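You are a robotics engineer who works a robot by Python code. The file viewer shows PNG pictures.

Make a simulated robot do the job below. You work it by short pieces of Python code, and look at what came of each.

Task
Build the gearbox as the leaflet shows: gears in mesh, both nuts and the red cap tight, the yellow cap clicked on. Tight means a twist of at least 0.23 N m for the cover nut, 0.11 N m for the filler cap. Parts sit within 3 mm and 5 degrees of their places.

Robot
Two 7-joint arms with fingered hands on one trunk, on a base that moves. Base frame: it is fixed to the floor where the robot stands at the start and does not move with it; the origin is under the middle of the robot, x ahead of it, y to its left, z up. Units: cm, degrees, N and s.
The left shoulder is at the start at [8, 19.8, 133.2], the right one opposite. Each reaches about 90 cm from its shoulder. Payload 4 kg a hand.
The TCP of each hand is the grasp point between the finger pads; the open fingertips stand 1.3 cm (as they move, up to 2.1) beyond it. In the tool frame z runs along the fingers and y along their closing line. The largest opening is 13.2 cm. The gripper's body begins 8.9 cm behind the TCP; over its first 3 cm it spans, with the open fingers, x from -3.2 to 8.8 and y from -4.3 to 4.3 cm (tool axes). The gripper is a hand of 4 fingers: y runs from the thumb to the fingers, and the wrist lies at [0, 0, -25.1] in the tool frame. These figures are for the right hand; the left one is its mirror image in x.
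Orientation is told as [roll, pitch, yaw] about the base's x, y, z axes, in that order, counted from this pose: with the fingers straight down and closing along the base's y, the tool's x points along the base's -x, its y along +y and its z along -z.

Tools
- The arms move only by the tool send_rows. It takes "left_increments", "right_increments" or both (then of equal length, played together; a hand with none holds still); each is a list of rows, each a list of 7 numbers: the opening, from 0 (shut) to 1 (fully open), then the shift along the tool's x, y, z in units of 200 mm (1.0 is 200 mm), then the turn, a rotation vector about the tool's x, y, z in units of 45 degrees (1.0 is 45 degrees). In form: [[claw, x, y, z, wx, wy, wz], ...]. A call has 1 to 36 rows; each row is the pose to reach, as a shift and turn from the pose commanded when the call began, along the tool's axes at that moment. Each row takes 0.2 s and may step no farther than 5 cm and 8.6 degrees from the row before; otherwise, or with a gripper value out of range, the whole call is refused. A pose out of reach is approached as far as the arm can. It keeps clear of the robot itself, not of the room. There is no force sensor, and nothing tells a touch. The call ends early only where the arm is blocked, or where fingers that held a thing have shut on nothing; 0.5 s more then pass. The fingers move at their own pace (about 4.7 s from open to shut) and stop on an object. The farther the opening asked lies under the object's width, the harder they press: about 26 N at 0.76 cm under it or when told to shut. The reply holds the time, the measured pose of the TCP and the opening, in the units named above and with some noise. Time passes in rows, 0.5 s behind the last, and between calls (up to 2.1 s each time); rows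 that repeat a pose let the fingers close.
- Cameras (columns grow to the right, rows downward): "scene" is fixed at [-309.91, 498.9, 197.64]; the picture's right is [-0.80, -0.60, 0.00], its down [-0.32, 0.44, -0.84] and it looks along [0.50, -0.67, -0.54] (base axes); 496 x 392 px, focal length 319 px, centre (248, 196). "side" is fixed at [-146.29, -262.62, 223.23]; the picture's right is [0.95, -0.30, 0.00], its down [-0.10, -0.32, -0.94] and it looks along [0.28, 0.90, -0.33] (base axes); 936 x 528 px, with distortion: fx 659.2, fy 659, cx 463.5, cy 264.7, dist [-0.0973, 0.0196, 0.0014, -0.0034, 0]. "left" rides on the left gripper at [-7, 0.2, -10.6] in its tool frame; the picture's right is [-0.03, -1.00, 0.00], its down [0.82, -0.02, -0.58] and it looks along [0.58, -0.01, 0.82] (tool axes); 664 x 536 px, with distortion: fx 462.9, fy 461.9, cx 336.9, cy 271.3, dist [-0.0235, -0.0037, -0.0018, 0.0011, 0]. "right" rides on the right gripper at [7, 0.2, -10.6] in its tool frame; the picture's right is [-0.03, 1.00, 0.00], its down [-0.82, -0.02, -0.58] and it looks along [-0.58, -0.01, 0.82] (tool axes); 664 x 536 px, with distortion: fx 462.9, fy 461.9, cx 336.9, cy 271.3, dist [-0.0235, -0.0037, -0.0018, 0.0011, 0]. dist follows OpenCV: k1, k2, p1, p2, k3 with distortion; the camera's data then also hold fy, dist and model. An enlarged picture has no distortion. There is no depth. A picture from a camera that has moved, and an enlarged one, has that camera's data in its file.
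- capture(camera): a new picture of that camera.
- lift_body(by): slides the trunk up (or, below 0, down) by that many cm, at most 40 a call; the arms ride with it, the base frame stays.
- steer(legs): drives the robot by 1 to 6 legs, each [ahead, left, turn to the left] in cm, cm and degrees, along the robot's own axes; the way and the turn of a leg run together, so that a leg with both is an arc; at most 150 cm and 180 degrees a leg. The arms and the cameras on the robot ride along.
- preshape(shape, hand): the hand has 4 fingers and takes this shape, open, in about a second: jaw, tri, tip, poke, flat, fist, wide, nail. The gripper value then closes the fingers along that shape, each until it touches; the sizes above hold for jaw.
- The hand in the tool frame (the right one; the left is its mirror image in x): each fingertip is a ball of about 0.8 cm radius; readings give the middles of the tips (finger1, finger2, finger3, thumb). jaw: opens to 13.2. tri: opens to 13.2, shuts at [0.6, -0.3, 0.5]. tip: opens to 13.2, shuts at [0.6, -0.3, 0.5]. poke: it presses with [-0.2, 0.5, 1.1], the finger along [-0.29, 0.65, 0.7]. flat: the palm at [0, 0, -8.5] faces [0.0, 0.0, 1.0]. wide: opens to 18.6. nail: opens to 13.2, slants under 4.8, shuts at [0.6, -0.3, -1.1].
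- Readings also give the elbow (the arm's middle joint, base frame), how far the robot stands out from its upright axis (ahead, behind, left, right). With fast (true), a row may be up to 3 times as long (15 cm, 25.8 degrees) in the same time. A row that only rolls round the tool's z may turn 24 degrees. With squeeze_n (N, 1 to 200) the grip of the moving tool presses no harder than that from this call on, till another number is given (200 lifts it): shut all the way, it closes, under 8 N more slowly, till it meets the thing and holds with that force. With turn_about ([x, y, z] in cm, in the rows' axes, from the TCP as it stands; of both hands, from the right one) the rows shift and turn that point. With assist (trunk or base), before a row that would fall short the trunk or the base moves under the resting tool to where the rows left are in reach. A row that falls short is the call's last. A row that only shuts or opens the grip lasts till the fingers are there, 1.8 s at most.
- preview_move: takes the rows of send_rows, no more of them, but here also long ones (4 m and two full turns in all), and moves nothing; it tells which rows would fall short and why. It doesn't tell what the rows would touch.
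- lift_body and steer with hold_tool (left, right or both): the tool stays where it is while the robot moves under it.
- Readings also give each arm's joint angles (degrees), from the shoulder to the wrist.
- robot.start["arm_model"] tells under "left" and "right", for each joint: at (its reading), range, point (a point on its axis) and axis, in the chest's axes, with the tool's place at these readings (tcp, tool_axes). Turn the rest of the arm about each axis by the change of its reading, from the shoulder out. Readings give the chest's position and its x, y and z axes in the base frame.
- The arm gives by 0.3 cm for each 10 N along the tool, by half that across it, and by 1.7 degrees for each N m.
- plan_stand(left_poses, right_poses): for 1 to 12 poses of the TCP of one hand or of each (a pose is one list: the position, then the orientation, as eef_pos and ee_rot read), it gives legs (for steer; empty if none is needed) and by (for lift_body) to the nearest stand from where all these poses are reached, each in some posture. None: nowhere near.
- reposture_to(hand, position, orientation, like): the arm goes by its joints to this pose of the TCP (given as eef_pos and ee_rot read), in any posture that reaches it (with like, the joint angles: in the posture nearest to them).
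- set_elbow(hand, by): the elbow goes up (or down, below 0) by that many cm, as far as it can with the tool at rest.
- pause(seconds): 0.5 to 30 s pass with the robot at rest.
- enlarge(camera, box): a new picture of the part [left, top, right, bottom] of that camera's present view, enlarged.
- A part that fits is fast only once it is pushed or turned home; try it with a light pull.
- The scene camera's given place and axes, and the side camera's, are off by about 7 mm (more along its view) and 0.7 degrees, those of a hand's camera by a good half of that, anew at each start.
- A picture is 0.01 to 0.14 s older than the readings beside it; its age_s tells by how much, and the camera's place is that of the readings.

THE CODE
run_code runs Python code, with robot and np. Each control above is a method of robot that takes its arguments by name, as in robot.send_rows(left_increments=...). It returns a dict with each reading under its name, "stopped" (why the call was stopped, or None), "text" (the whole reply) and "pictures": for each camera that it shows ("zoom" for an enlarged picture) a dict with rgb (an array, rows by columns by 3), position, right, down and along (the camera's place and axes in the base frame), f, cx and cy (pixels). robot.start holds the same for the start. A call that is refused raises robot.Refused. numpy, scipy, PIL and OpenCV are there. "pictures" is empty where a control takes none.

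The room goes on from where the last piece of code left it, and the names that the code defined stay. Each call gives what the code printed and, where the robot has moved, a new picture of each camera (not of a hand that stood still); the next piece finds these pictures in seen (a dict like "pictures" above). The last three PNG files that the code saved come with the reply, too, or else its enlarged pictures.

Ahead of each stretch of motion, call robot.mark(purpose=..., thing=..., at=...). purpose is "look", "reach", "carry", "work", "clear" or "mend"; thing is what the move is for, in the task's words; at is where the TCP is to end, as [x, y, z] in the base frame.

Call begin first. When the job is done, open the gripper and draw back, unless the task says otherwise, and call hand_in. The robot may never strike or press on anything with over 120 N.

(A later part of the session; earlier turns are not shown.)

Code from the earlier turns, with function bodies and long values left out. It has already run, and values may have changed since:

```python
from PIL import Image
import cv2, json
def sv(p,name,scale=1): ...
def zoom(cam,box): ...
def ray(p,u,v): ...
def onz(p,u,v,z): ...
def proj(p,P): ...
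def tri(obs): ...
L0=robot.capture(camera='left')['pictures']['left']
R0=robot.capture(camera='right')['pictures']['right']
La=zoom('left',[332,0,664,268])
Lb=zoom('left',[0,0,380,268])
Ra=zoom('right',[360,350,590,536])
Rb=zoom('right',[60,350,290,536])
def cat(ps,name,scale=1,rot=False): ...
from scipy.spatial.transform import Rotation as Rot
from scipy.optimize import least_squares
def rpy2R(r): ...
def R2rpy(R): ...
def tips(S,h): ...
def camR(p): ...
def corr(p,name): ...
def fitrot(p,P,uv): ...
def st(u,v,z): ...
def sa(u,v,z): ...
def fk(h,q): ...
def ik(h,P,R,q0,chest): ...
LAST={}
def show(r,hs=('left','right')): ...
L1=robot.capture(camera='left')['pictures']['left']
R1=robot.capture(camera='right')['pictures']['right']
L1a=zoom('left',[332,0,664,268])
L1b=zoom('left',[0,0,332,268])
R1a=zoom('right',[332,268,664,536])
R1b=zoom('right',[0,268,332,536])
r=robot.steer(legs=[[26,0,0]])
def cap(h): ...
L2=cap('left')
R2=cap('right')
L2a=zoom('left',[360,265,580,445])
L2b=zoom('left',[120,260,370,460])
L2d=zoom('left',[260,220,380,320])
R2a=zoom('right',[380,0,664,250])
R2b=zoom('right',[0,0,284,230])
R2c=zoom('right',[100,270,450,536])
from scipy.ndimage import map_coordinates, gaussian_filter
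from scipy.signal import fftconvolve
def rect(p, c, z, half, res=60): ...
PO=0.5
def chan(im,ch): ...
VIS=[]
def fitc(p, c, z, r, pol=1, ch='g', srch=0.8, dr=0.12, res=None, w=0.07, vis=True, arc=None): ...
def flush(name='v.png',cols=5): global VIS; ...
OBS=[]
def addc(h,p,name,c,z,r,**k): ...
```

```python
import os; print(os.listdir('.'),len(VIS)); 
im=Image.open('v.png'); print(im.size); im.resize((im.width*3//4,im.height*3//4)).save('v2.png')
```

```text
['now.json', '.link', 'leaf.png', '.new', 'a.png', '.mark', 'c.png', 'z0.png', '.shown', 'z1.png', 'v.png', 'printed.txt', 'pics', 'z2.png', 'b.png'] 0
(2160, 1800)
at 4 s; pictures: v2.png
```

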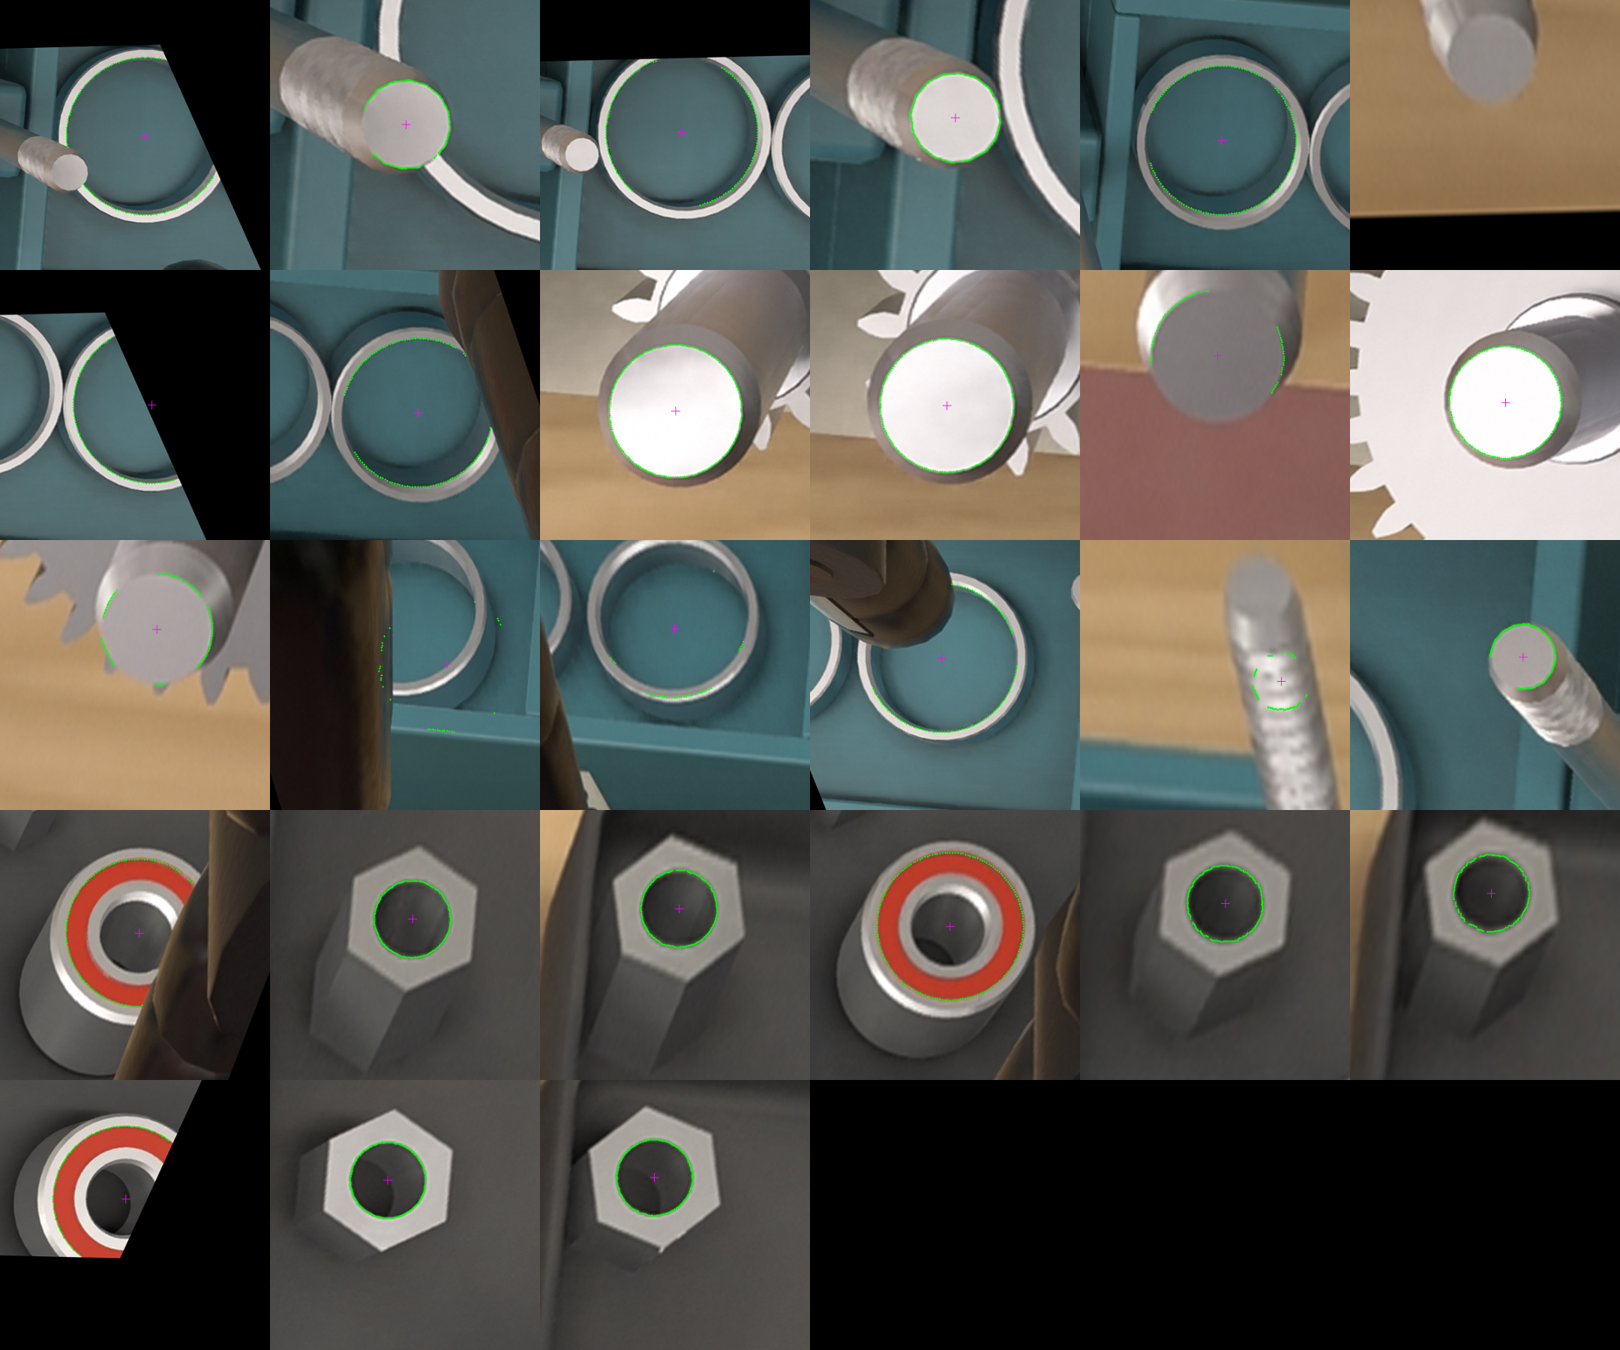

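```python
def drop(name,p=None): OBS[:]=[o for o in OBS if not(o[2]==name and (p is None or np.allclose(o[1]['position'],p.get('raw',p)['position'])))]
for n in ('seatL','seatM','seatR'): drop(n)
for p in (La,L1a,L2a): addc('left',p,'seatL',(64.7,8.7),87.1,2.8,pol=1,ch='r',srch=.5,dr=.04)
for p in (L1a,L2a): addc('left',p,'seatM',(64.3,3.1),87.1,2.8,pol=1,ch='r',srch=.5,dr=.04)
addc('left',L2a,'studL',(66.0,14.6),94.3,0.39,pol=0,srch=0.15,dr=.02)
for p,c in ((Ra,(65.6,-2.2)),(R1a,(65.9,-2.2)),(R2a,(64.5,-2.1))): addc('right',p,'seatR',c,87.1,2.82,pol=1,ch='r',srch=.6,dr=.04)
addc('right',R1a,'studR',(64.45,-9.8),94.3,0.39,pol=0,srch=.15,dr=.02)
flush()
MOUNT={'left':np.zeros(6),'right':np.zeros(6)}
def fix(h,p,m=None,e=None):
    p=p.get('raw',p); m=MOUNT[h] if m is None else m
    U,_,Vt=np.linalg.svd(camR(p)); R=U@Vt; P=np.array(p['position'])+R@m[:3]; R=R@Rot.from_rotvec(np.radians(m[3:])).as_matrix()
    if e is not None: P=P+e[:3]; R=Rot.from_rotvec(np.radians(e[3:])).as_matrix()@R
    q=dict(p); q['position']=P; q['right'],q['down'],q['along']=R.T; q['raw']=p; return q
PT={}; RAD={}; STE={}
def key(p): return tuple(np.round(p.get('raw',p)['position'],2))
EXTRA=[]
def BA(verbose=True):
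    names=sorted({o[2] for o in OBS}); sts=sorted({key(o[1]) for o in OBS})
    for n in names:
        if n not in PT:
            os_=[o for o in OBS if o[2]==n]; PT[n]=onz(fix(os_[0][0],os_[0][1]),*os_[0][3],ZG.get(n,88))
        if n not in RAD:
            o=[o for o in OBS if o[2]==n][0]; RAD[n]=(o[4] or 0)*(o[1]['position'][2]-PT[n][2])
    x0=np.r_[MOUNT['left'],MOUNT['right'],np.concatenate([np.r_[PT[n],RAD[n]] for n in names]),np.concatenate([STE.get(s,np.zeros(6)) for s in sts])]
    pre=[]
    for h,p,n,uv,ra in OBS:
        U,_,Vt=np.linalg.svd(camR(p)); R=U@Vt; o,d=ray(p,*uv); pre.append((h=='right',o,R,np.linalg.solve(camR(p),d),names.index(n),sts.index(key(p)),ra or 0))
    hi=np.array([a[0] for a in pre]).astype(int); O=np.array([a[1] for a in pre]); RR=np.array([a[2] for a in pre]); D=np.array([a[3] for a in pre]); D/=np.linalg.norm(D,axis=1)[:,None]
    ni=np.array([a[4] for a in pre]); si=np.array([a[5] for a in pre]); ra=np.array([a[6] for a in pre]); N=len(names)
    def f(x,det=False):
        m=x[:12].reshape(2,6); X=x[12:12+4*N].reshape(N,4); E=x[12+4*N:].reshape(-1,6)
        P=O+np.einsum('nij,nj->ni',RR,m[hi,:3])+E[si,:3]
        d=Rot.from_rotvec(np.radians(E[si,3:])).apply(np.einsum('nij,nj->ni',RR,Rot.from_rotvec(np.radians(m[hi,3:])).apply(D)))
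        v=X[ni,:3]-P; e=np.cross(d,v); er=np.where(ra>0,ra*(-v[:,2])-X[ni,3],0)
        if det: return np.linalg.norm(e,axis=1),er
        Pn={n:X[i,:3] for i,n in enumerate(names)}
        ex=[np.atleast_1d(g(Pn,m)) for g in EXTRA]
        return np.concatenate([(e/0.03).ravel(),er/0.025,(m/np.array([.35,.35,.5,.35,.35,.35])).ravel(),(E/np.array([.07]*3+[.06]*3)).ravel(),[(X[i,2]-ZG.get(n,88))/(1.5 if n in ZG else 10) for i,n in enumerate(names)],X[:,3]*0.01]+ex)
    s=least_squares(f,x0,loss='soft_l1',f_scale=2); x=s.x
    MOUNT['left'],MOUNT['right']=x[:6],x[6:12]; sd=np.sqrt(np.diag(np.linalg.pinv(s.jac.T@s.jac)))
    for i,n in enumerate(names): PT[n]=x[12+4*i:15+4*i]; RAD[n]=x[15+4*i]
    for i,k in enumerate(sts): STE[k]=x[12+4*N+6*i:18+4*N+6*i]
    e,er=f(x,True)
    print('mount L',MOUNT['left'],sd[:6]); print('mount R',MOUNT['right'],sd[6:12])
    for i,n in enumerate(names):
        if verbose is True or (verbose and n in verbose): print(' ',n,PT[n],'r',round(RAD[n],3),'res',e[ni==i])
ZG=dict(seatL=87.4,seatM=87.4,seatR=87.4,studL=94.3,studR=94.3,pinTop=94.5,darkTop=92.3,b1=87.1,nut1=86.6,nut2=86.6)
def hcons(P,m):
    a=P['studL']-P['studR']; u=a[:2]/np.linalg.norm(a[:2]); n=np.array([u[1],-u[0]])
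    return np.r_[a[2]/.02,[(P[k][2]-P['seatM'][2])/.02 for k in('seatL','seatR')],[np.dot((P[k]-P['studR'])[:2],n)/.02 for k in('seatL','seatM','seatR')],(P['nut1'][2]-P['nut2'][2])/.02]
EXTRA.append(hcons)
BA()
# ---------- motion
CMD={'left':[np.array([88.48,21.75,104.56]),rpy2R([0,.08,-.1])],'right':[np.array([60.97,-17.66,104.64]),rpy2R([-.08,.08,-.1])]}
OPEN={'left':13.2,'right':13.2}
def Y(yaw): return rpy2R([0,0,yaw])
def plan(h,wps,blend=3.0):
    # wps: (P, R or yaw or None, opening or None, cm/row)
    P,R=CMD[h]; K=[(P.copy(),R.copy(),OPEN[h],None)]
    for w in wps:
        w=list(w)+[None]*(5-len(w)); Rw=K[-1][1] if w[1] is None else (Y(w[1]) if np.isscalar(w[1]) else w[1])
        K.append((K[-1][0] if w[0] is None else np.array(w[0],float),Rw,K[-1][2] if w[2] is None else w[2],w[3] or 4.5,w[4] or 8.0))
    T=[0]
    for a,b in zip(K[:-1],K[1:]):
        ang=np.degrees(Rot.from_matrix(a[1].T@b[1]).magnitude()); T.append(T[-1]+max(np.linalg.norm(b[0]-a[0])/b[3],ang/b[4],1e-3))
    def at(t):
        t=min(max(t,0),T[-1]); i=min(np.searchsorted(T,t,'right')-1,len(K)-2); s=(t-T[i])/(T[i+1]-T[i]); a,b=K[i],K[i+1]
        return a[0]+(b[0]-a[0])*s,Rot.from_matrix(a[1])*Rot.from_rotvec(Rot.from_matrix(a[1].T@b[1]).as_rotvec()*s),b[2]
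    wd=blend*0.5; n=int(np.ceil(T[-1]+wd-1e-6)); out=[]
    for k in range(1,n+1):
        t=k*(T[-1]+wd)/n; ss=[at(t-d) for d in np.linspace(0,wd,9)]
        out.append((np.mean([s[0] for s in ss],0),Rot.concatenate([s[1] for s in ss]).mean().as_matrix(),ss[4][2]))
    return out
def torows(h,poses):
    P,R=CMD[h]; rows=[]; prev=np.zeros(3)
    for p,r,o in poses:
        rv=Rot.from_matrix(R.T@r).as_rotvec(); a=np.linalg.norm(rv)
        if a>1e-6:
            alt=rv*(1-2*np.pi/a)
            if np.linalg.norm(alt-prev)<np.linalg.norm(rv-prev): rv=alt
        prev=rv
        rows.append([float(np.clip(o/13.2,0,1))]+list(map(float,R.T@(p-P)/20))+list(map(float,np.degrees(rv)/45)))
    return rows
LOG=[]
def err(h,r=None):
    r=r or LAST
    return np.array(r[h+'_eef_pos'])-CMD[h][0], np.degrees(Rot.from_matrix(rpy2R(r[h+'_ee_rot'])@CMD[h][1].T).as_rotvec())
def play(quiet=False,**kw):
    ps={h:list(kw.pop(h)) for h in('left','right') if h in kw}; n=max(len(v) for v in ps.values())
    for h in ps: ps[h]+=[ps[h][-1]]*(n-len(ps[h]))
    for i in range(0,n,36):
        r=robot.send_rows(**{h+'_increments':torows(h,ps[h][i:i+36]) for h in ps},**kw)
        for h in ps:
            p,R,o=ps[h][i:i+36][-1]; CMD[h]=[np.array(p),R]; OPEN[h]=o
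        LAST.update({k:v for k,v in r.items() if k!='pictures'})
        if r['stopped']: print('STOPPED',r['text']); break
    for h in ps:
        e,a=err(h); LOG.append((h,CMD[h][0].copy(),R2rpy(CMD[h][1]),e,a))
        if not quiet: print(f"t={r['time_s']} n={n} {h} at",r[h+'_eef_pos'],r[h+'_ee_rot'],'err',e,a,'w',r[h+'_width'],'q',r[h+'_joint angles'])
    return r
def go(h,*wps,blend=3.0,**kw): return play(**{h:plan(h,wps,blend)},**kw)
def grip(h,o,n=1,**kw):
    r=play(**{h:[(CMD[h][0],CMD[h][1],o)]*n},**kw); print('tips',r[h+'_fingertips']); return r
def mark(pu,th,at): robot.mark(purpose=pu,thing=th,at=[round(float(a),1) for a in at])
pl=plan('right',[([57,-36,93],85,6.2)])
print(len(pl)); print(robot.preview_move(right_increments=torows('right',pl))['text'])
```

```text
seatL [64.77  8.67 87.1 ] 2.779 0.6
seatL [64.88  8.69 87.1 ] 2.768 0.82
seatL [64.57  8.76 87.1 ] 2.8 0.71
seatM [64.37  3.17 87.1 ] 2.724 0.27
seatM [64.09  3.15 87.1 ] 2.811 0.67
studL [65.99 14.6  94.3 ] 0.389 0.41
seatR [66.08 -2.07 87.1 ] 2.859 0.36
seatR [65.94 -2.15 87.1 ] 2.928 0.62
seatR [64.53 -2.09 87.1 ] 2.823 0.72
studR [64.39 -9.73 94.3 ] 0.425 0.24
mount L [ 0.01  0.05 -0.32 -0.24  0.02  0.05] [0.35 0.28 0.29 0.17 0.24 0.22]
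mount R [ 0.   -0.11  0.16  0.41  0.06 -0.38] [0.35 0.28 0.29 0.17 0.29 0.22]
  b1 [ 57.18 -36.03  86.69] r 1.997 res [0.01 0.01 0.  ]
  darkTop [65.08 34.47 92.15] r 0.781 res [0. 0.]
  nut1 [ 62.26 -33.61  86.12] r 0.528 res [0.   0.01 0.  ]
  nut2 [ 68.04 -33.3   86.12] r 0.528 res [0.01 0.   0.  ]
  pinTop [64.33 25.5  94.43] r 0.78 res [0.01 0.   0.  ]
  seatL [64.92  8.87 87.8 ] r 2.737 res [0.01 0.02 0.02]
  seatM [64.43  3.36 87.8 ] r 2.728 res [0.03 0.02]
  seatR [63.89 -2.68 87.8 ] r 2.764 res [0.02 0.02 0.02]
  studL [65.42 14.43 94.27] r 0.399 res [0.01 0.01 0.  ]
  studR [63.25 -9.77 94.27] r 0.413 res [0.02 0.02]
13
right hand would fall short: row 4, 5, 6, 7, 8, 9, 10, 11, 12, 13 (row 4: the arm would meet the robot's body; short by 0.5 cm and 2.0 degrees; another posture of the arm reaches the last pose; with assist the robot looks for a place from which the rows are in reach)
right fingertips at the last pose, as now bent (base frame): [[49.2, -37.1, 92.6], [49.5, -33.6, 92.6], [64.3, -34.8, 92.6], [64.0, -38.4, 92.6]]
at 4 s; pictures: scene, side, v.png
```

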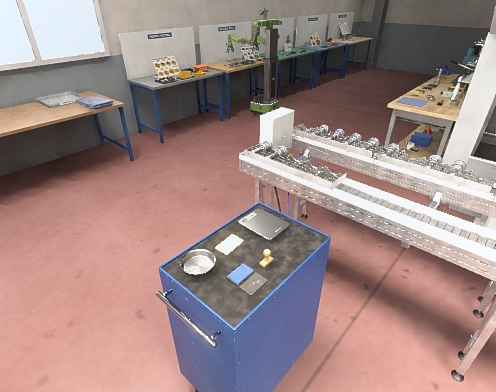

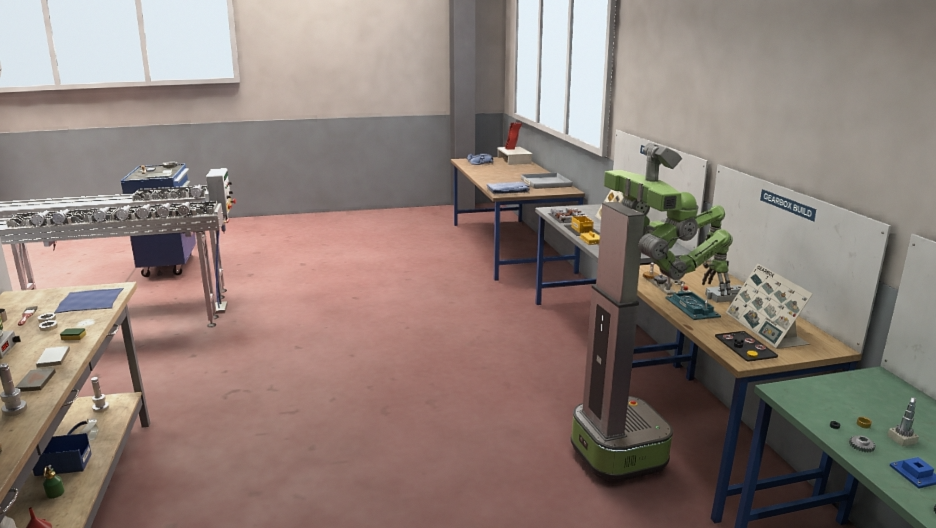

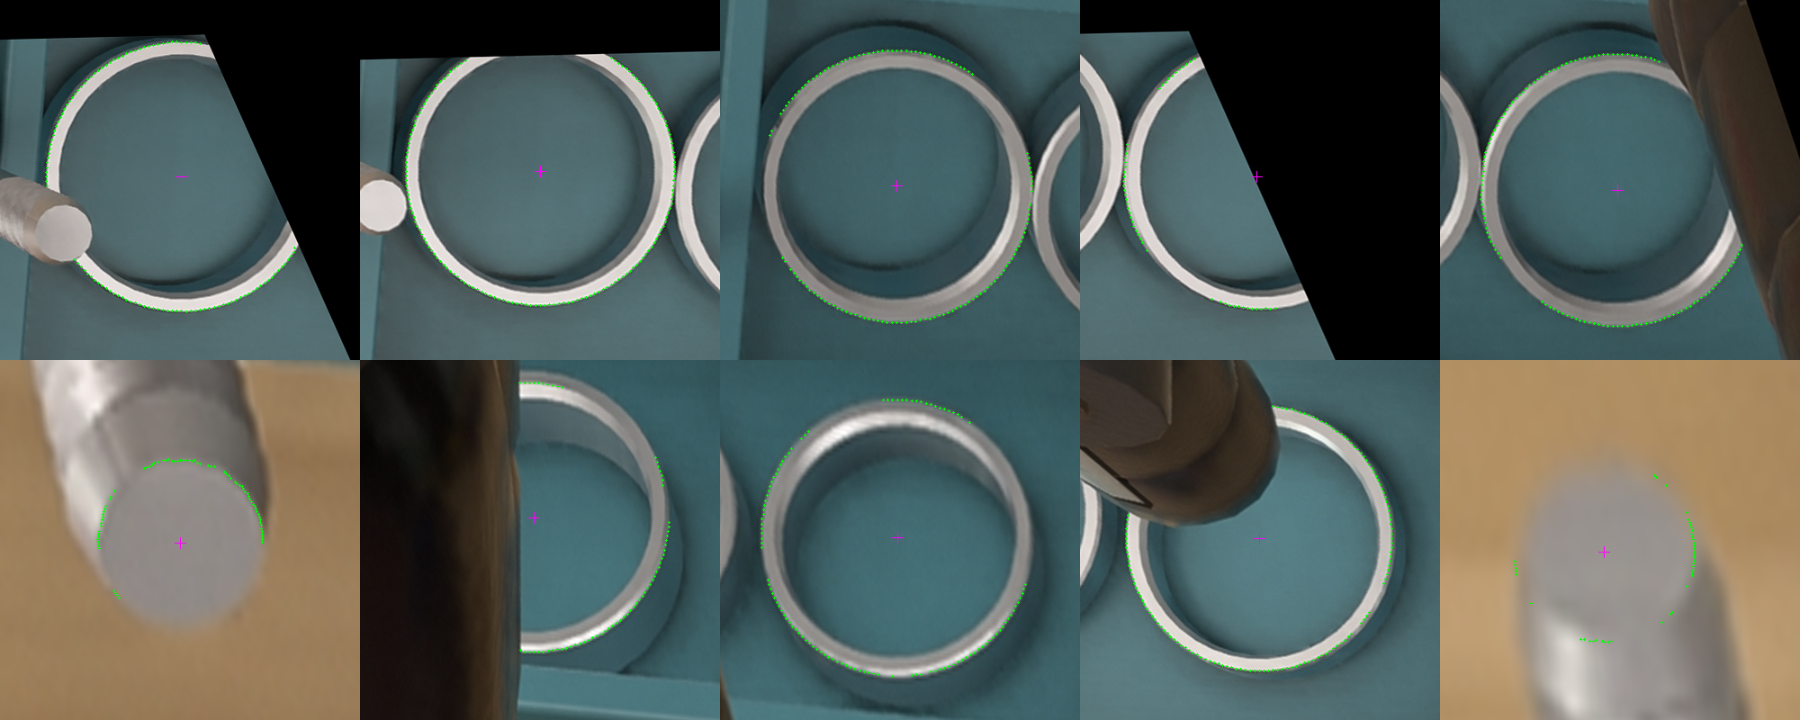

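```python
def pv(h,*wps,blend=3.0):
    pl=plan(h,wps,blend)
    if len(pl)>36: pl=pl[::-1][::int(np.ceil(len(pl)/36))][::-1]
    t=robot.preview_move(**{h+'_increments':torows(h,pl)})['text']; print(len(pl),t.split('\n')[0])
pv('right',([57,-36,93],0))
pv('right',([64,-42.8,93],85))
pv('right',([64,-42.8,93],0))
pv('right',([63,-22,98],20),([64,-42.8,93],85),([64,-42.8,87],85))
pv('right',([63,-22,98],20),([64,-42.8,93],85),([57,-36,93],85),([57,-36,87],85))
pv('right',([63,-22,98],20),([64,-42.8,93],85),([56,-44.5,93],85),([56,-44.5,87],85),([56.5,-53.5,87],85))
pv('right',([63,-22,98],20),([62,-33.6,93],85),([62,-33.6,86],85),([62,-33.6,97],85),([63,-9.7,97],85),([65,14,97],85))
```

```text
7 right hand would fall short: row 3, 4, 5, 6, 7 (row 3: the arm would meet the robot's body; short by 3.2 cm and 0.0 degrees; another posture of the arm reaches the last pose; with assist the robot looks for a place from which the rows are in reach)
13 right hand would fall short: row 4, 5, 6, 7, 8, 9, 10, 11, 12, 13 (row 4: the arm would meet the robot's body; short by 2.4 cm and 7.0 degrees; another posture of the arm reaches the last pose; with assist the robot looks for a place from which the rows are in reach)
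8 right hand would fall short: row 3, 4, 5, 6, 7, 8 (row 3: the arm would meet the robot's body; short by 4.0 cm and 0.0 degrees; another posture of the arm reaches the last pose; with assist the robot looks for a place from which the rows are in reach)
14 right hand would fall short: row 4 (row 4: the arm would meet the robot's body; short by 0.7 cm and 2.0 degrees; another posture of the arm reaches the last pose; with assist the robot looks for a place from which the rows are in reach)
16 right hand would fall short: row 4, 14 (row 4: the arm would meet the robot's body; short by 0.9 cm and 3.0 degrees; another posture of the arm reaches the last pose; with assist the robot looks for a place from which the rows are in reach)
18 right hand would fall short: row 4 (row 4: the arm would meet the robot's body; short by 0.7 cm and 2.0 degrees; another posture of the arm reaches the last pose; with assist the robot looks for a place from which the rows are in reach)
27 right hand would fall short: row 5, 26, 27 (row 5: the arm would meet the robot's body; short by 1.7 cm and 8.0 degrees; no clear posture reaches the last pose from here; it does with the base 7.1 cm ahead and 7.1 to the left; it does with the tool turned by [1.0, 15.0, 0.0] degrees about the base axes; with assist the robot looks for a place from which the rows are in reach)
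at 4 s; pictures: scene, side
```

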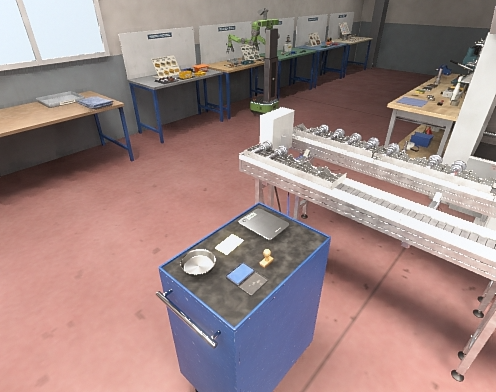

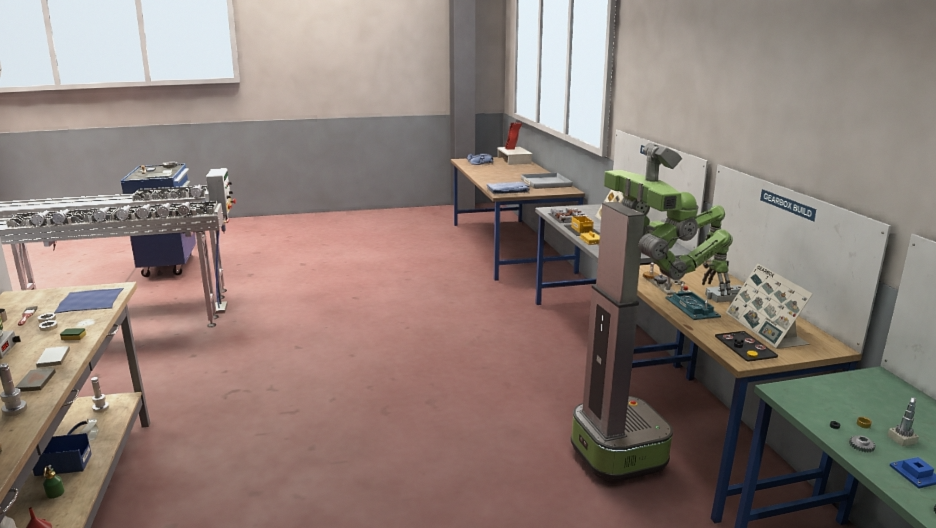

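```python
pv('right',([65,-21,98],20),([65,-32,95],60),([57.2,-36,93],85),([57.2,-36,87],85))
pv('right',([65,-21,98],20),([65,-34,93],60),([57.2,-36,91],85,None,2.5),([57.2,-36,87],85,None,2),([57.2,-36,91],85,None,2),([65,-28,95],85),([66,-15,98.5],85),([65,8.8,98.5],85),([65,8.8,88],85))
pv('right',([65,-21,98],20),([64,-42.8,93],85),([64,-42.8,87],85),([64,-42.8,91],85),([66,-15,98.5],85),([65,8.8,98.5],85),([65,8.8,88],85),([65,8.8,98.5],85),([66,-15,98.5],85),([65,-32,94],85),([57.2,-36,91],85),([57.2,-36,87],85))
pv('left',([70,45,102],-90),([66,45.5,94],-90),([66,45.5,102],-90),([70,25,103],-90),([68,10,103],-90))
```

```text
14 right hand would fall short: row 5 (row 5: the arm would meet the robot's body; short by 1.2 cm and 4.0 degrees; another posture of the arm reaches the last pose; with assist the robot looks for a place from which the rows are in reach)
30 right hand would fall short: row 5 (row 5: the arm would meet the robot's body; short by 2.2 cm and 6.0 degrees; another posture of the arm reaches the last pose; with assist the robot looks for a place from which the rows are in reach)
22 right hand would fall short: row 3 (row 3: the arm would meet the robot's body; short by 2.7 cm and 8.0 degrees; another posture of the arm reaches the last pose; with assist the robot looks for a place from which the rows are in reach)
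25 every row is in reach
at 4 s; pictures: scene, side
```

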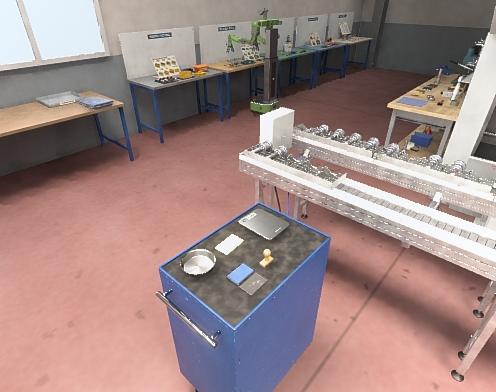

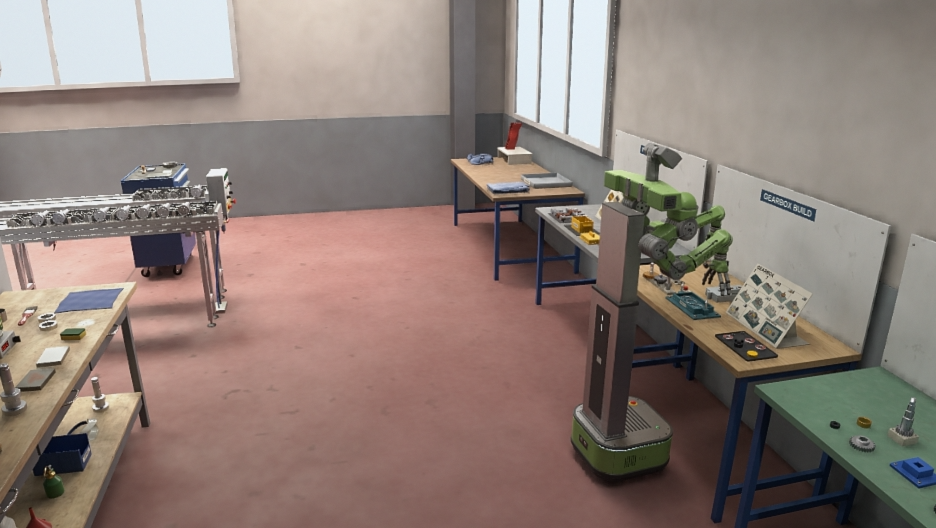

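```python
pv('right',([65,-21,98],20),([65,-32,95],60,None,2.3),([57.2,-36,93],85,None,2.3),([57.2,-36,87],85))
pv('right',([67,-21,97],20),([66,-32,94],60,None,3),([57.2,-36,92],85,None,2.3),([57.2,-36,87],85))
pv('right',([66,-21,98],20),([64,-42.8,93],85,None,2.5))
pv('right',([67,-21,97],20),([64,-42.8,93],85,None,3))
pv('right',([67,-20,95],20),([64,-42.8,93],85,None,2.5))
```

```text
15 right hand would fall short: row 5 (row 5: the arm would meet the robot's body; short by 1.0 cm and 3.0 degrees; another posture of the arm reaches the last pose; with assist the robot looks for a place from which the rows are in reach)
15 right hand would fall short: row 11 (row 11: the arm would meet the robot's body; short by 1.8 cm and 5.0 degrees; another posture of the arm reaches the last pose; with assist the robot looks for a place from which the rows are in reach)
13 right hand would fall short: row 5 (row 5: the arm would meet the robot's body; short by 1.8 cm and 5.0 degrees; another posture of the arm reaches the last pose; with assist the robot looks for a place from which the rows are in reach)
13 every row is in reach
14 every row is in reach
at 4 s; pictures: scene, side
```

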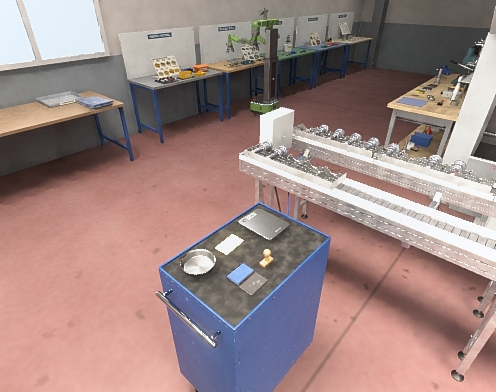

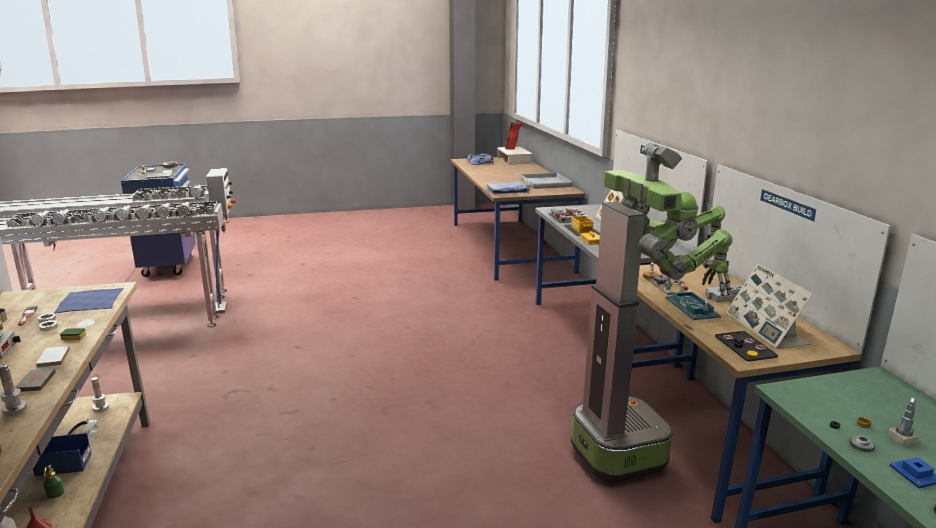

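```python
mark('reach','bearing',[64.4,-42.7,87])
r=go('right',([67,-21,97],20,5.4),([64.4,-42.7,93],85,None,3))
print(r['text'])
R3=cap('right'); R3z=zoom('right',[130,0,530,320])
sv(R3z,'a.png',1.5)
S3=zoom('side',[670,270,800,365]); sv(S3,'b.png',1.3)
```

```text
t=7.8 n=13 right at [64.18, -42.51, 93.17] [0.0, -0.2, 85.0] err [-0.22  0.19  0.17] [ 0.2  -0.02  0.  ] w 5.38 q [37.6, -29.8, 79.2, 51.6, 135.8, 125.8, -76.9]
time_s: 7.8
left_eef_pos: [88.26, 21.72, 104.76]
left_ee_rot: [0.0, 0.0, -0.1]
left_width: 13.2
left_shape: jaw
left_fingertips: [[-1.81, 7.38, 0.5], [1.81, 7.47, 0.5], [1.84, -7.46, 0.46], [-1.84, -7.46, 0.47]]
left_joint angles: [2.1, 22.7, 61.5, 21.3, 49.4, -133.7, 137.3]
left_elbow: [57.76, 20.66, 125.3]
right_eef_pos: [64.18, -42.51, 93.17]
right_ee_rot: [0.0, -0.2, 85.0]
right_width: 5.38
right_shape: jaw
right_fingertips: [[1.82, 3.52, 0.61], [-1.85, 3.54, 0.58], [-1.78, -3.56, 0.61], [1.69, -3.47, 0.45]]
right_joint angles: [37.6, -29.8, 79.2, 51.6, 135.8, 125.8, -76.9]
right_elbow: [39.49, -24.12, 116.03]
right joints allow a turn about the tool's z of: [270.0, -100.0]
trunk travel left (down, up): [-79.8, 4.2]
robot x, y, heading: [26.51, -0.18, -0.1]
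stands out: [71.6, 27.5, 30.0, 52.1]
chest position: [26.55, -0.09, 138.89]
chest axes: [[1.0, 0.0, -0.0023], [0.0, 1.0, 0.0004], [0.0023, -0.0004, 1.0]]
at 8 s; pictures: scene, right, side, a.png, b.png
```

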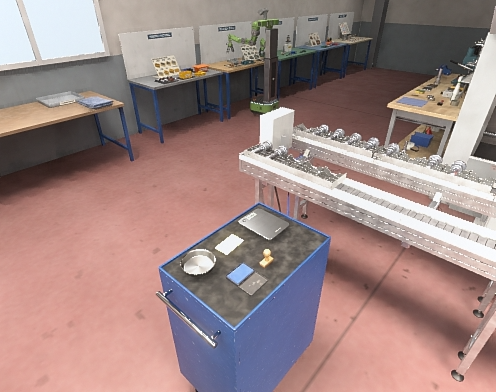

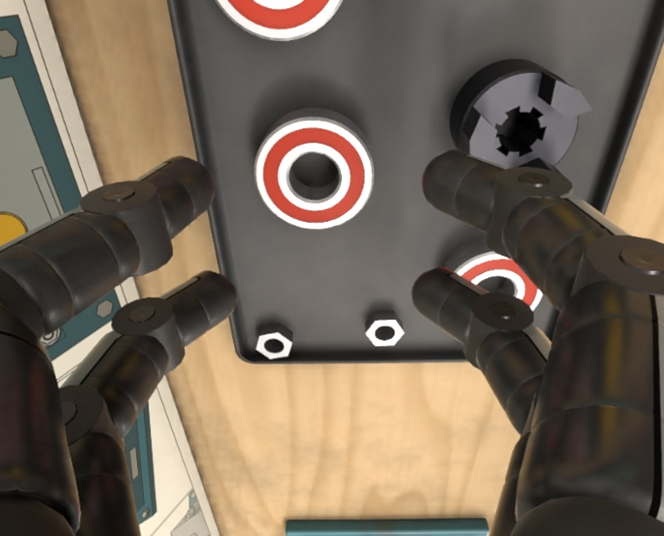

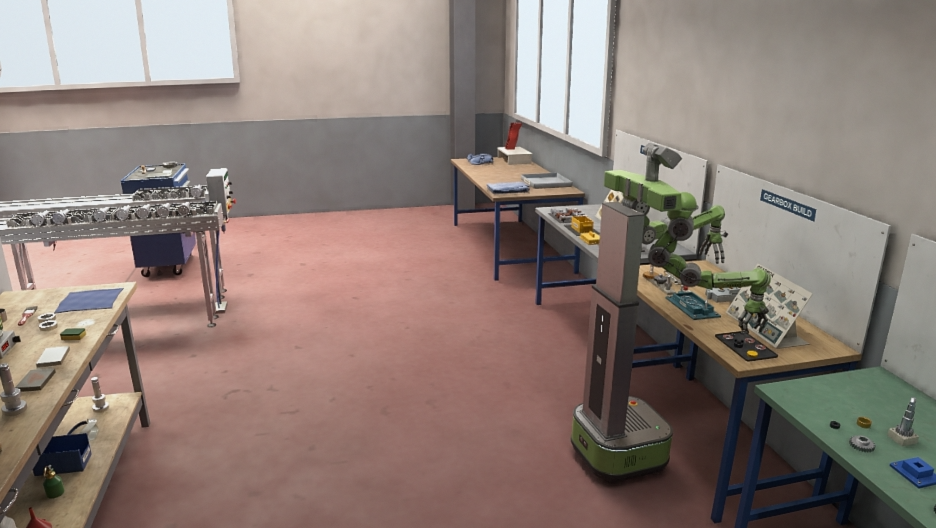

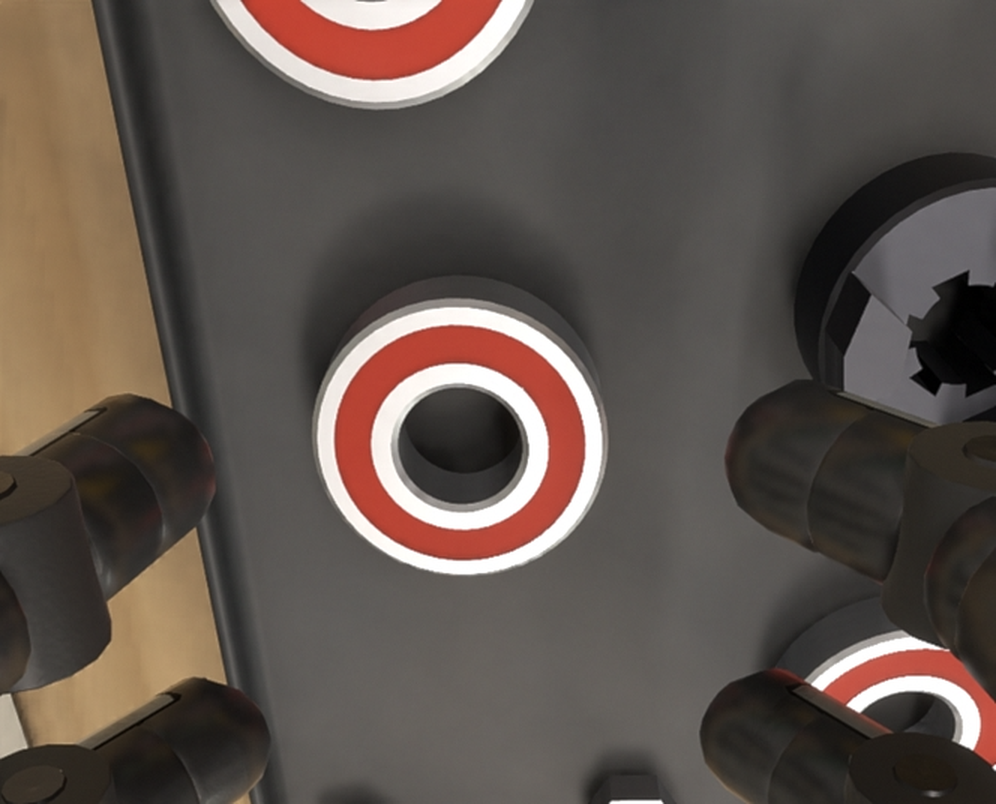

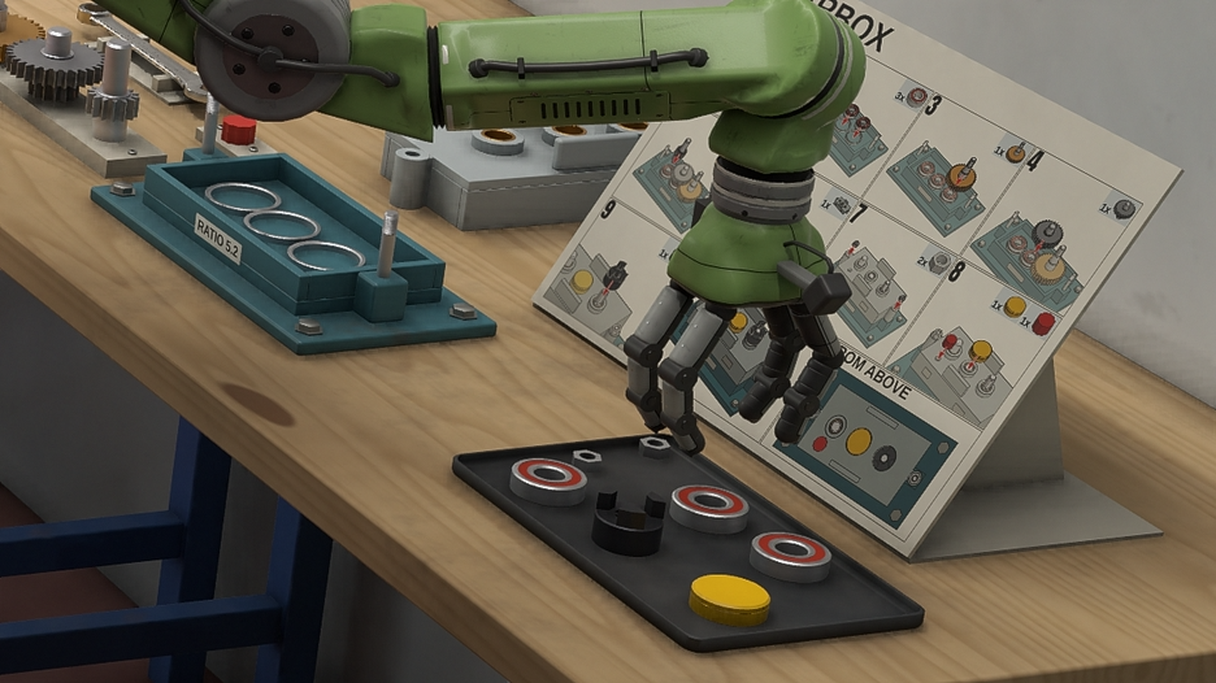

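```python
def zat(h,P,half):
    # enlarged picture round a base-frame point
    p=cap(h); q=fix(h,p) if h in MOUNT else corr(p,h); uv=proj(q,P)[0]; d=np.dot(np.array(P)-q['position'],q['along']); s=max(half*q['f']/d,p['rgb'].shape[0]/12); H,W=p['rgb'].shape[:2]; sx=min(s*W/H,W/2); s=min(s,H/2)
    u=np.clip(uv[0],sx,W-sx); v=np.clip(uv[1],s,H-s); z=zoom(h,[u-sx,v-s,u+sx,v+s]); return fix(h,z) if h in MOUNT else corr(z,h)
for n in ('nut1','nut2'): addc('right',zat('right',PT[n],3),n,PT[n],PT[n][2],0.53,pol=-1,srch=1.2)
addc('right',zat('right',PT['b1'],3.5),'b1',PT['b1'],86.7,2.0,ch='red',srch=1.2,dr=.03)
ZG.update(b2=86.9,b3=86.9)
addc('right',fix('right',R3z),'b2',(64.5,-42.6),86.7,2.0,ch='red',srch=1.2,dr=.03)
addc('right',fix('right',R1b),'b2',(64.5,-42.6),86.7,2.0,ch='red',srch=1.2,dr=.03)
C=fitc(fix('right',R3z),(64.5,-49.9),86.7,2.0,ch='red',srch=1.2,dr=.03); print(C)
EXTRA.append(lambda P,m:(P['b1'][2]-P['b2'][2])/.02)
BA()
R3c=zat('right',[56.5,-44.3,87.8],3.5); R3n=zat('right',[65,-33.5,86.2],4.5)
VIS.append(cv2.resize(rect(R3c,[56.5,-44.3],87.5,3.5),(360,360)))
flush(cols=4)
sv(zat('side',[64.3,-42.6,96],9),'a.png',1.5); sv(R3c,'b.png')
```

```text
nut1 [ 62.8  -33.27  86.12] 0.527 1.0
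nut2 [ 68.59 -32.96  86.12] 0.529 0.98
b1 [ 57.69 -35.68  86.7 ] 1.986 0.3
b2 [ 65.18 -42.28  86.7 ] 1.989 1.0
b2 [ 64.78 -42.69  86.7 ] 1.993 0.38
(array([ 65.35, -49.58,  86.7 ]), np.float64(1.9943100532848603), np.float64(0.31))
mount L [ 0.01  0.03 -0.34 -0.23  0.02  0.04] [0.35 0.2  0.25 0.17 0.24 0.21]
mount R [ 0.4  -0.06  0.21  0.39  0.12 -0.41] [0.14 0.19 0.24 0.15 0.18 0.17]
  b1 [ 57.28 -35.59  86.7 ] r 1.993 res [0.01 0.01 0.01 0.  ]
  b2 [ 64.76 -42.17  86.7 ] r 1.987 res [0.01 0.01]
  darkTop [65.11 34.47 92.16] r 0.781 res [0. 0.]
  nut1 [ 62.37 -33.17  86.11] r 0.528 res [0.   0.01 0.   0.  ]
  nut2 [ 68.15 -32.85  86.11] r 0.528 res [0.01 0.01 0.01 0.01]
  pinTop [64.36 25.49 94.44] r 0.78 res [0.01 0.   0.  ]
  seatL [64.95  8.87 87.81] r 2.737 res [0.01 0.02 0.02]
  seatM [64.46  3.36 87.81] r 2.728 res [0.03 0.02]
  seatR [63.97 -2.24 87.81] r 2.762 res [0.01 0.02 0.02]
  studL [65.45 14.43 94.28] r 0.399 res [0.01 0.01 0.  ]
  studR [63.33 -9.33 94.28] r 0.412 res [0.02 0.02]
at 8 s; pictures: v.png, a.png, b.png
```

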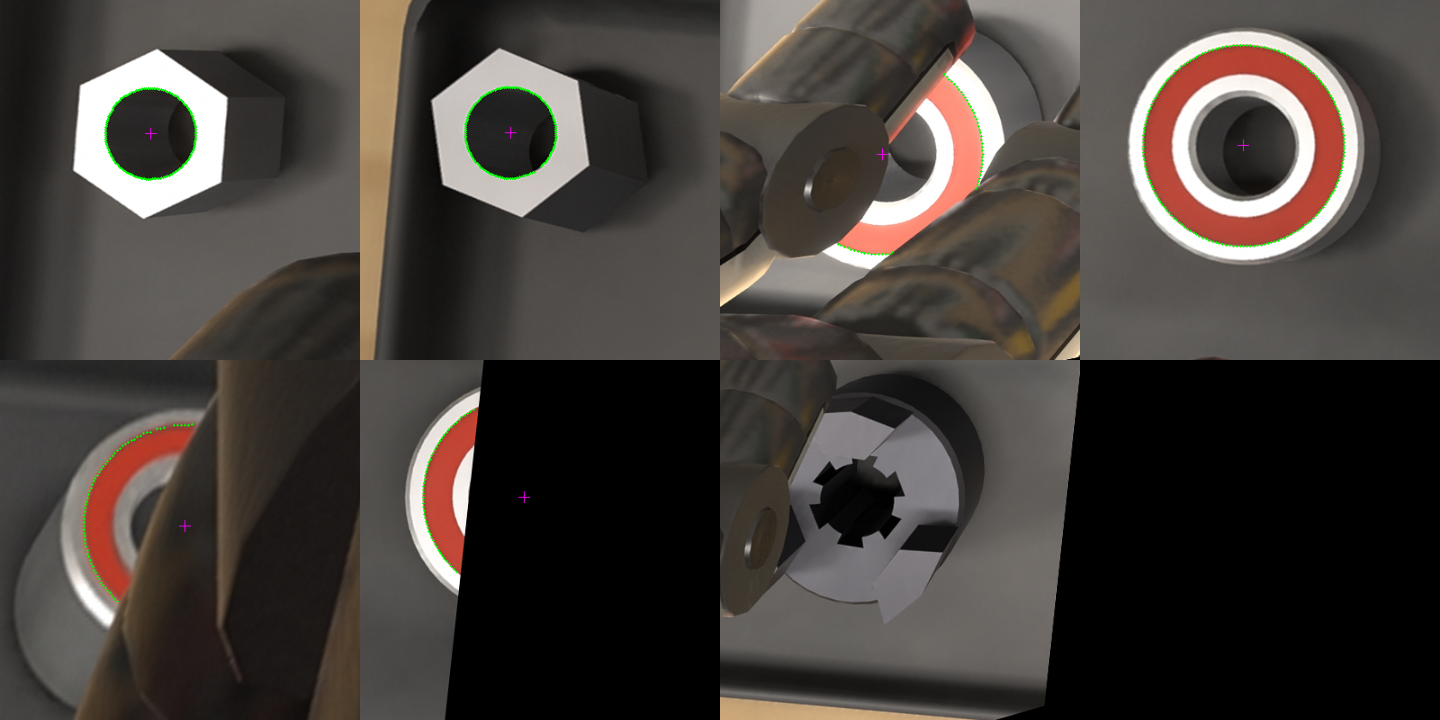

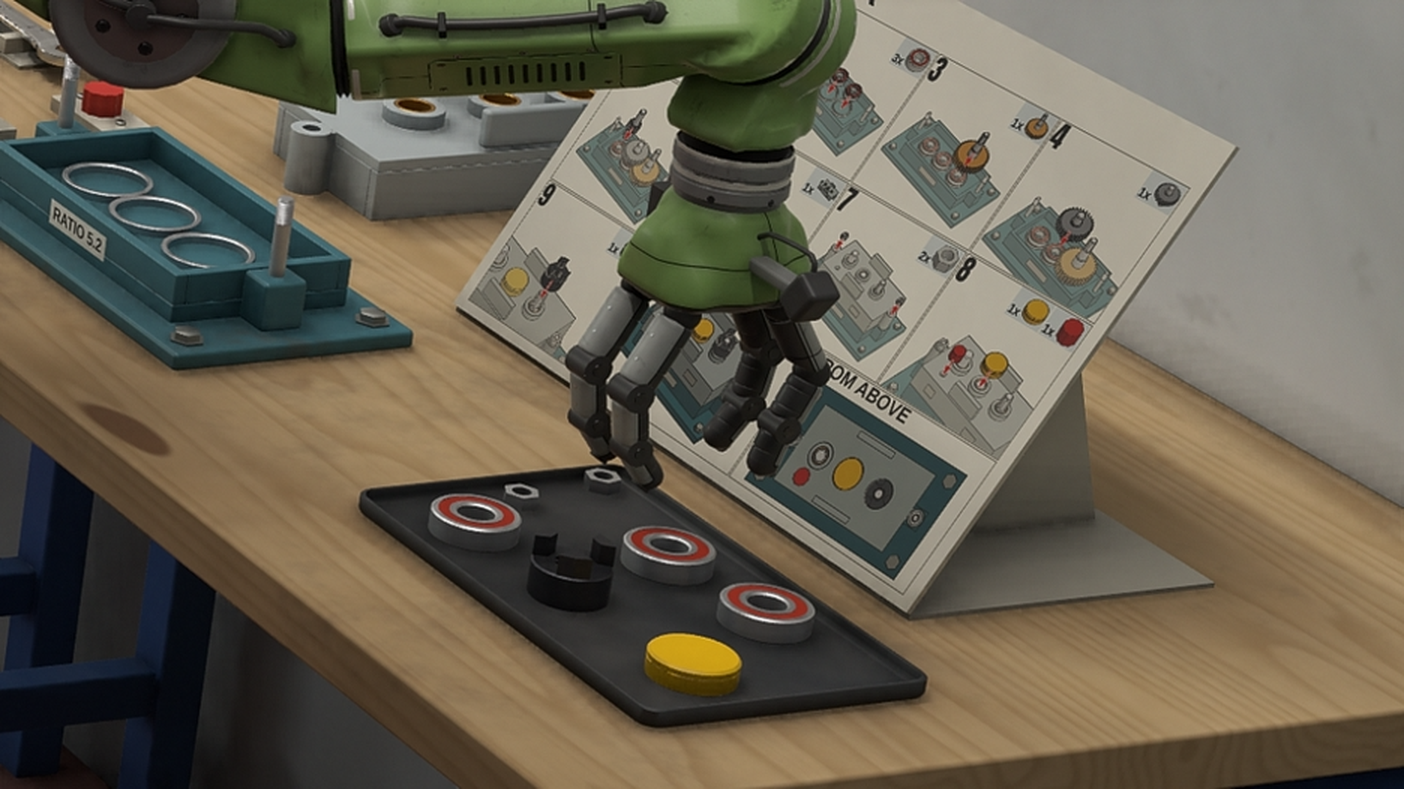

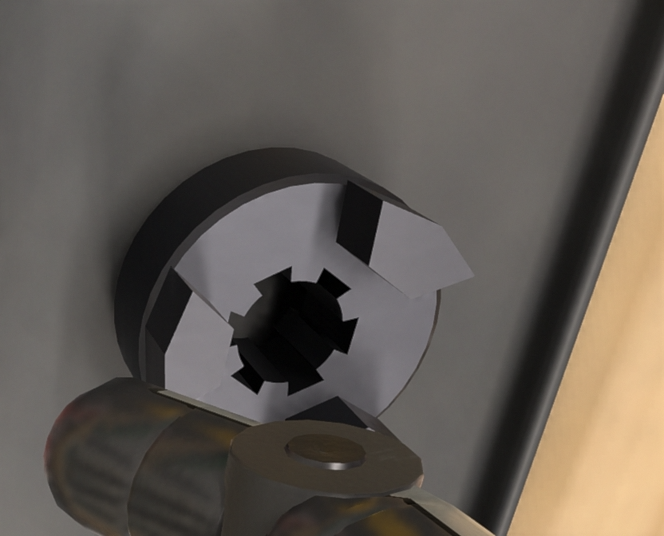

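```python
NOM={'right':(np.array([7,.2,-10.6]),np.array([[-.0252,.9997,0],[-.8158,-.0206,-.578],[-.5778,-.0146,.816]]).T),'left':(np.array([-7,.2,-10.6]),np.array([[-.0252,-.9997,0],[.8158,-.0206,-.578],[.5778,-.0146,.816]]).T)}
def intool(h,p):
    raw=dict(p.get('raw',p)); raw['position']=NOM[h][0]; raw['right'],raw['down'],raw['along']=NOM[h][1].T; return fix(h,raw)
def tcp_of(h,p):
    p=p.get('raw',p); R=camR(p)@NOM[h][1].T; U,_,Vt=np.linalg.svd(R); R=U@Vt; return p['position']-R@NOM[h][0],R
for h,ps in (('left',(L0,L1,L2)),('right',(R0,R1,R2,R3))):
    for p in ps: a,b=tcp_of(h,p); print(h,a,R2rpy(b))
T=intool('right',R3)
for uv in ((532,180),(648,257),(119,193)):
    o,d=ray(T,*uv); print(o+d*(2.8-o[0])/d[0])
def draw(p,circles=(),balls=(),pts=(),scale=1.5):
    im=cv2.resize(np.asarray(p['rgb']).astype('uint8'),None,fx=scale,fy=scale,interpolation=cv2.INTER_CUBIC); th=np.linspace(0,2*np.pi,61)
    def dots(P,col):
        for u,v in proj(p,P)*scale:
            if abs(u)<1e4 and abs(v)<1e4: cv2.circle(im,(int(u),int(v)),1,col,-1)
    for c,r in circles: dots(np.array(c)+r*np.stack([np.cos(th),np.sin(th),0*th],1),(0,255,0))
    for c,r in balls:
        d=np.array(c)-p['position']; d/=np.linalg.norm(d); a=np.cross(d,[0,1,0]); a/=np.linalg.norm(a); b=np.cross(d,a); dots(np.array(c)+r*(np.cos(th)[:,None]*a+np.sin(th)[:,None]*b),(255,255,0))
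    for c in pts: dots([c],(255,0,255))
    return im
L3=cap('left')
cat([draw(T,balls=[(t,.8) for t in LAST['right_fingertips']],scale=1.35),draw(intool('left',L3),balls=[(t,.8) for t in LAST['left_fingertips']],scale=1.35)],'a.png')
print(fitc(fix('right',R3c),(57,-43.7),87.4,2.0,pol=1,srch=.6)); VIS.clear()
```

```text
left [62.09 21.76 98.59] [-0.08  0.07  0.  ]
left [ 62.15  21.79 104.49] [-0.01  0.07 -0.06]
left [ 88.53  21.87 104.49] [ 0.02  0.14 -0.01]
right [ 34.69 -17.69  98.74] [-0.03  0.07  0.05]
right [ 34.7  -17.61 104.81] [-0.02  0.13 -0.01]
right [ 60.97 -17.63 104.7 ] [0.01 0.12 0.06]
right [ 64.25 -42.55  93.23] [-0.11 -0.03 84.92]
[ 2.8   4.67 -1.19]
[ 2.8   5.5  -4.22]
[ 2.8 -4.1 -1.5]
(array([ 57.29, -43.48,  87.4 ]), np.float64(2.0538860886408723), np.float64(0.46))
at 8 s; pictures: a.png
```

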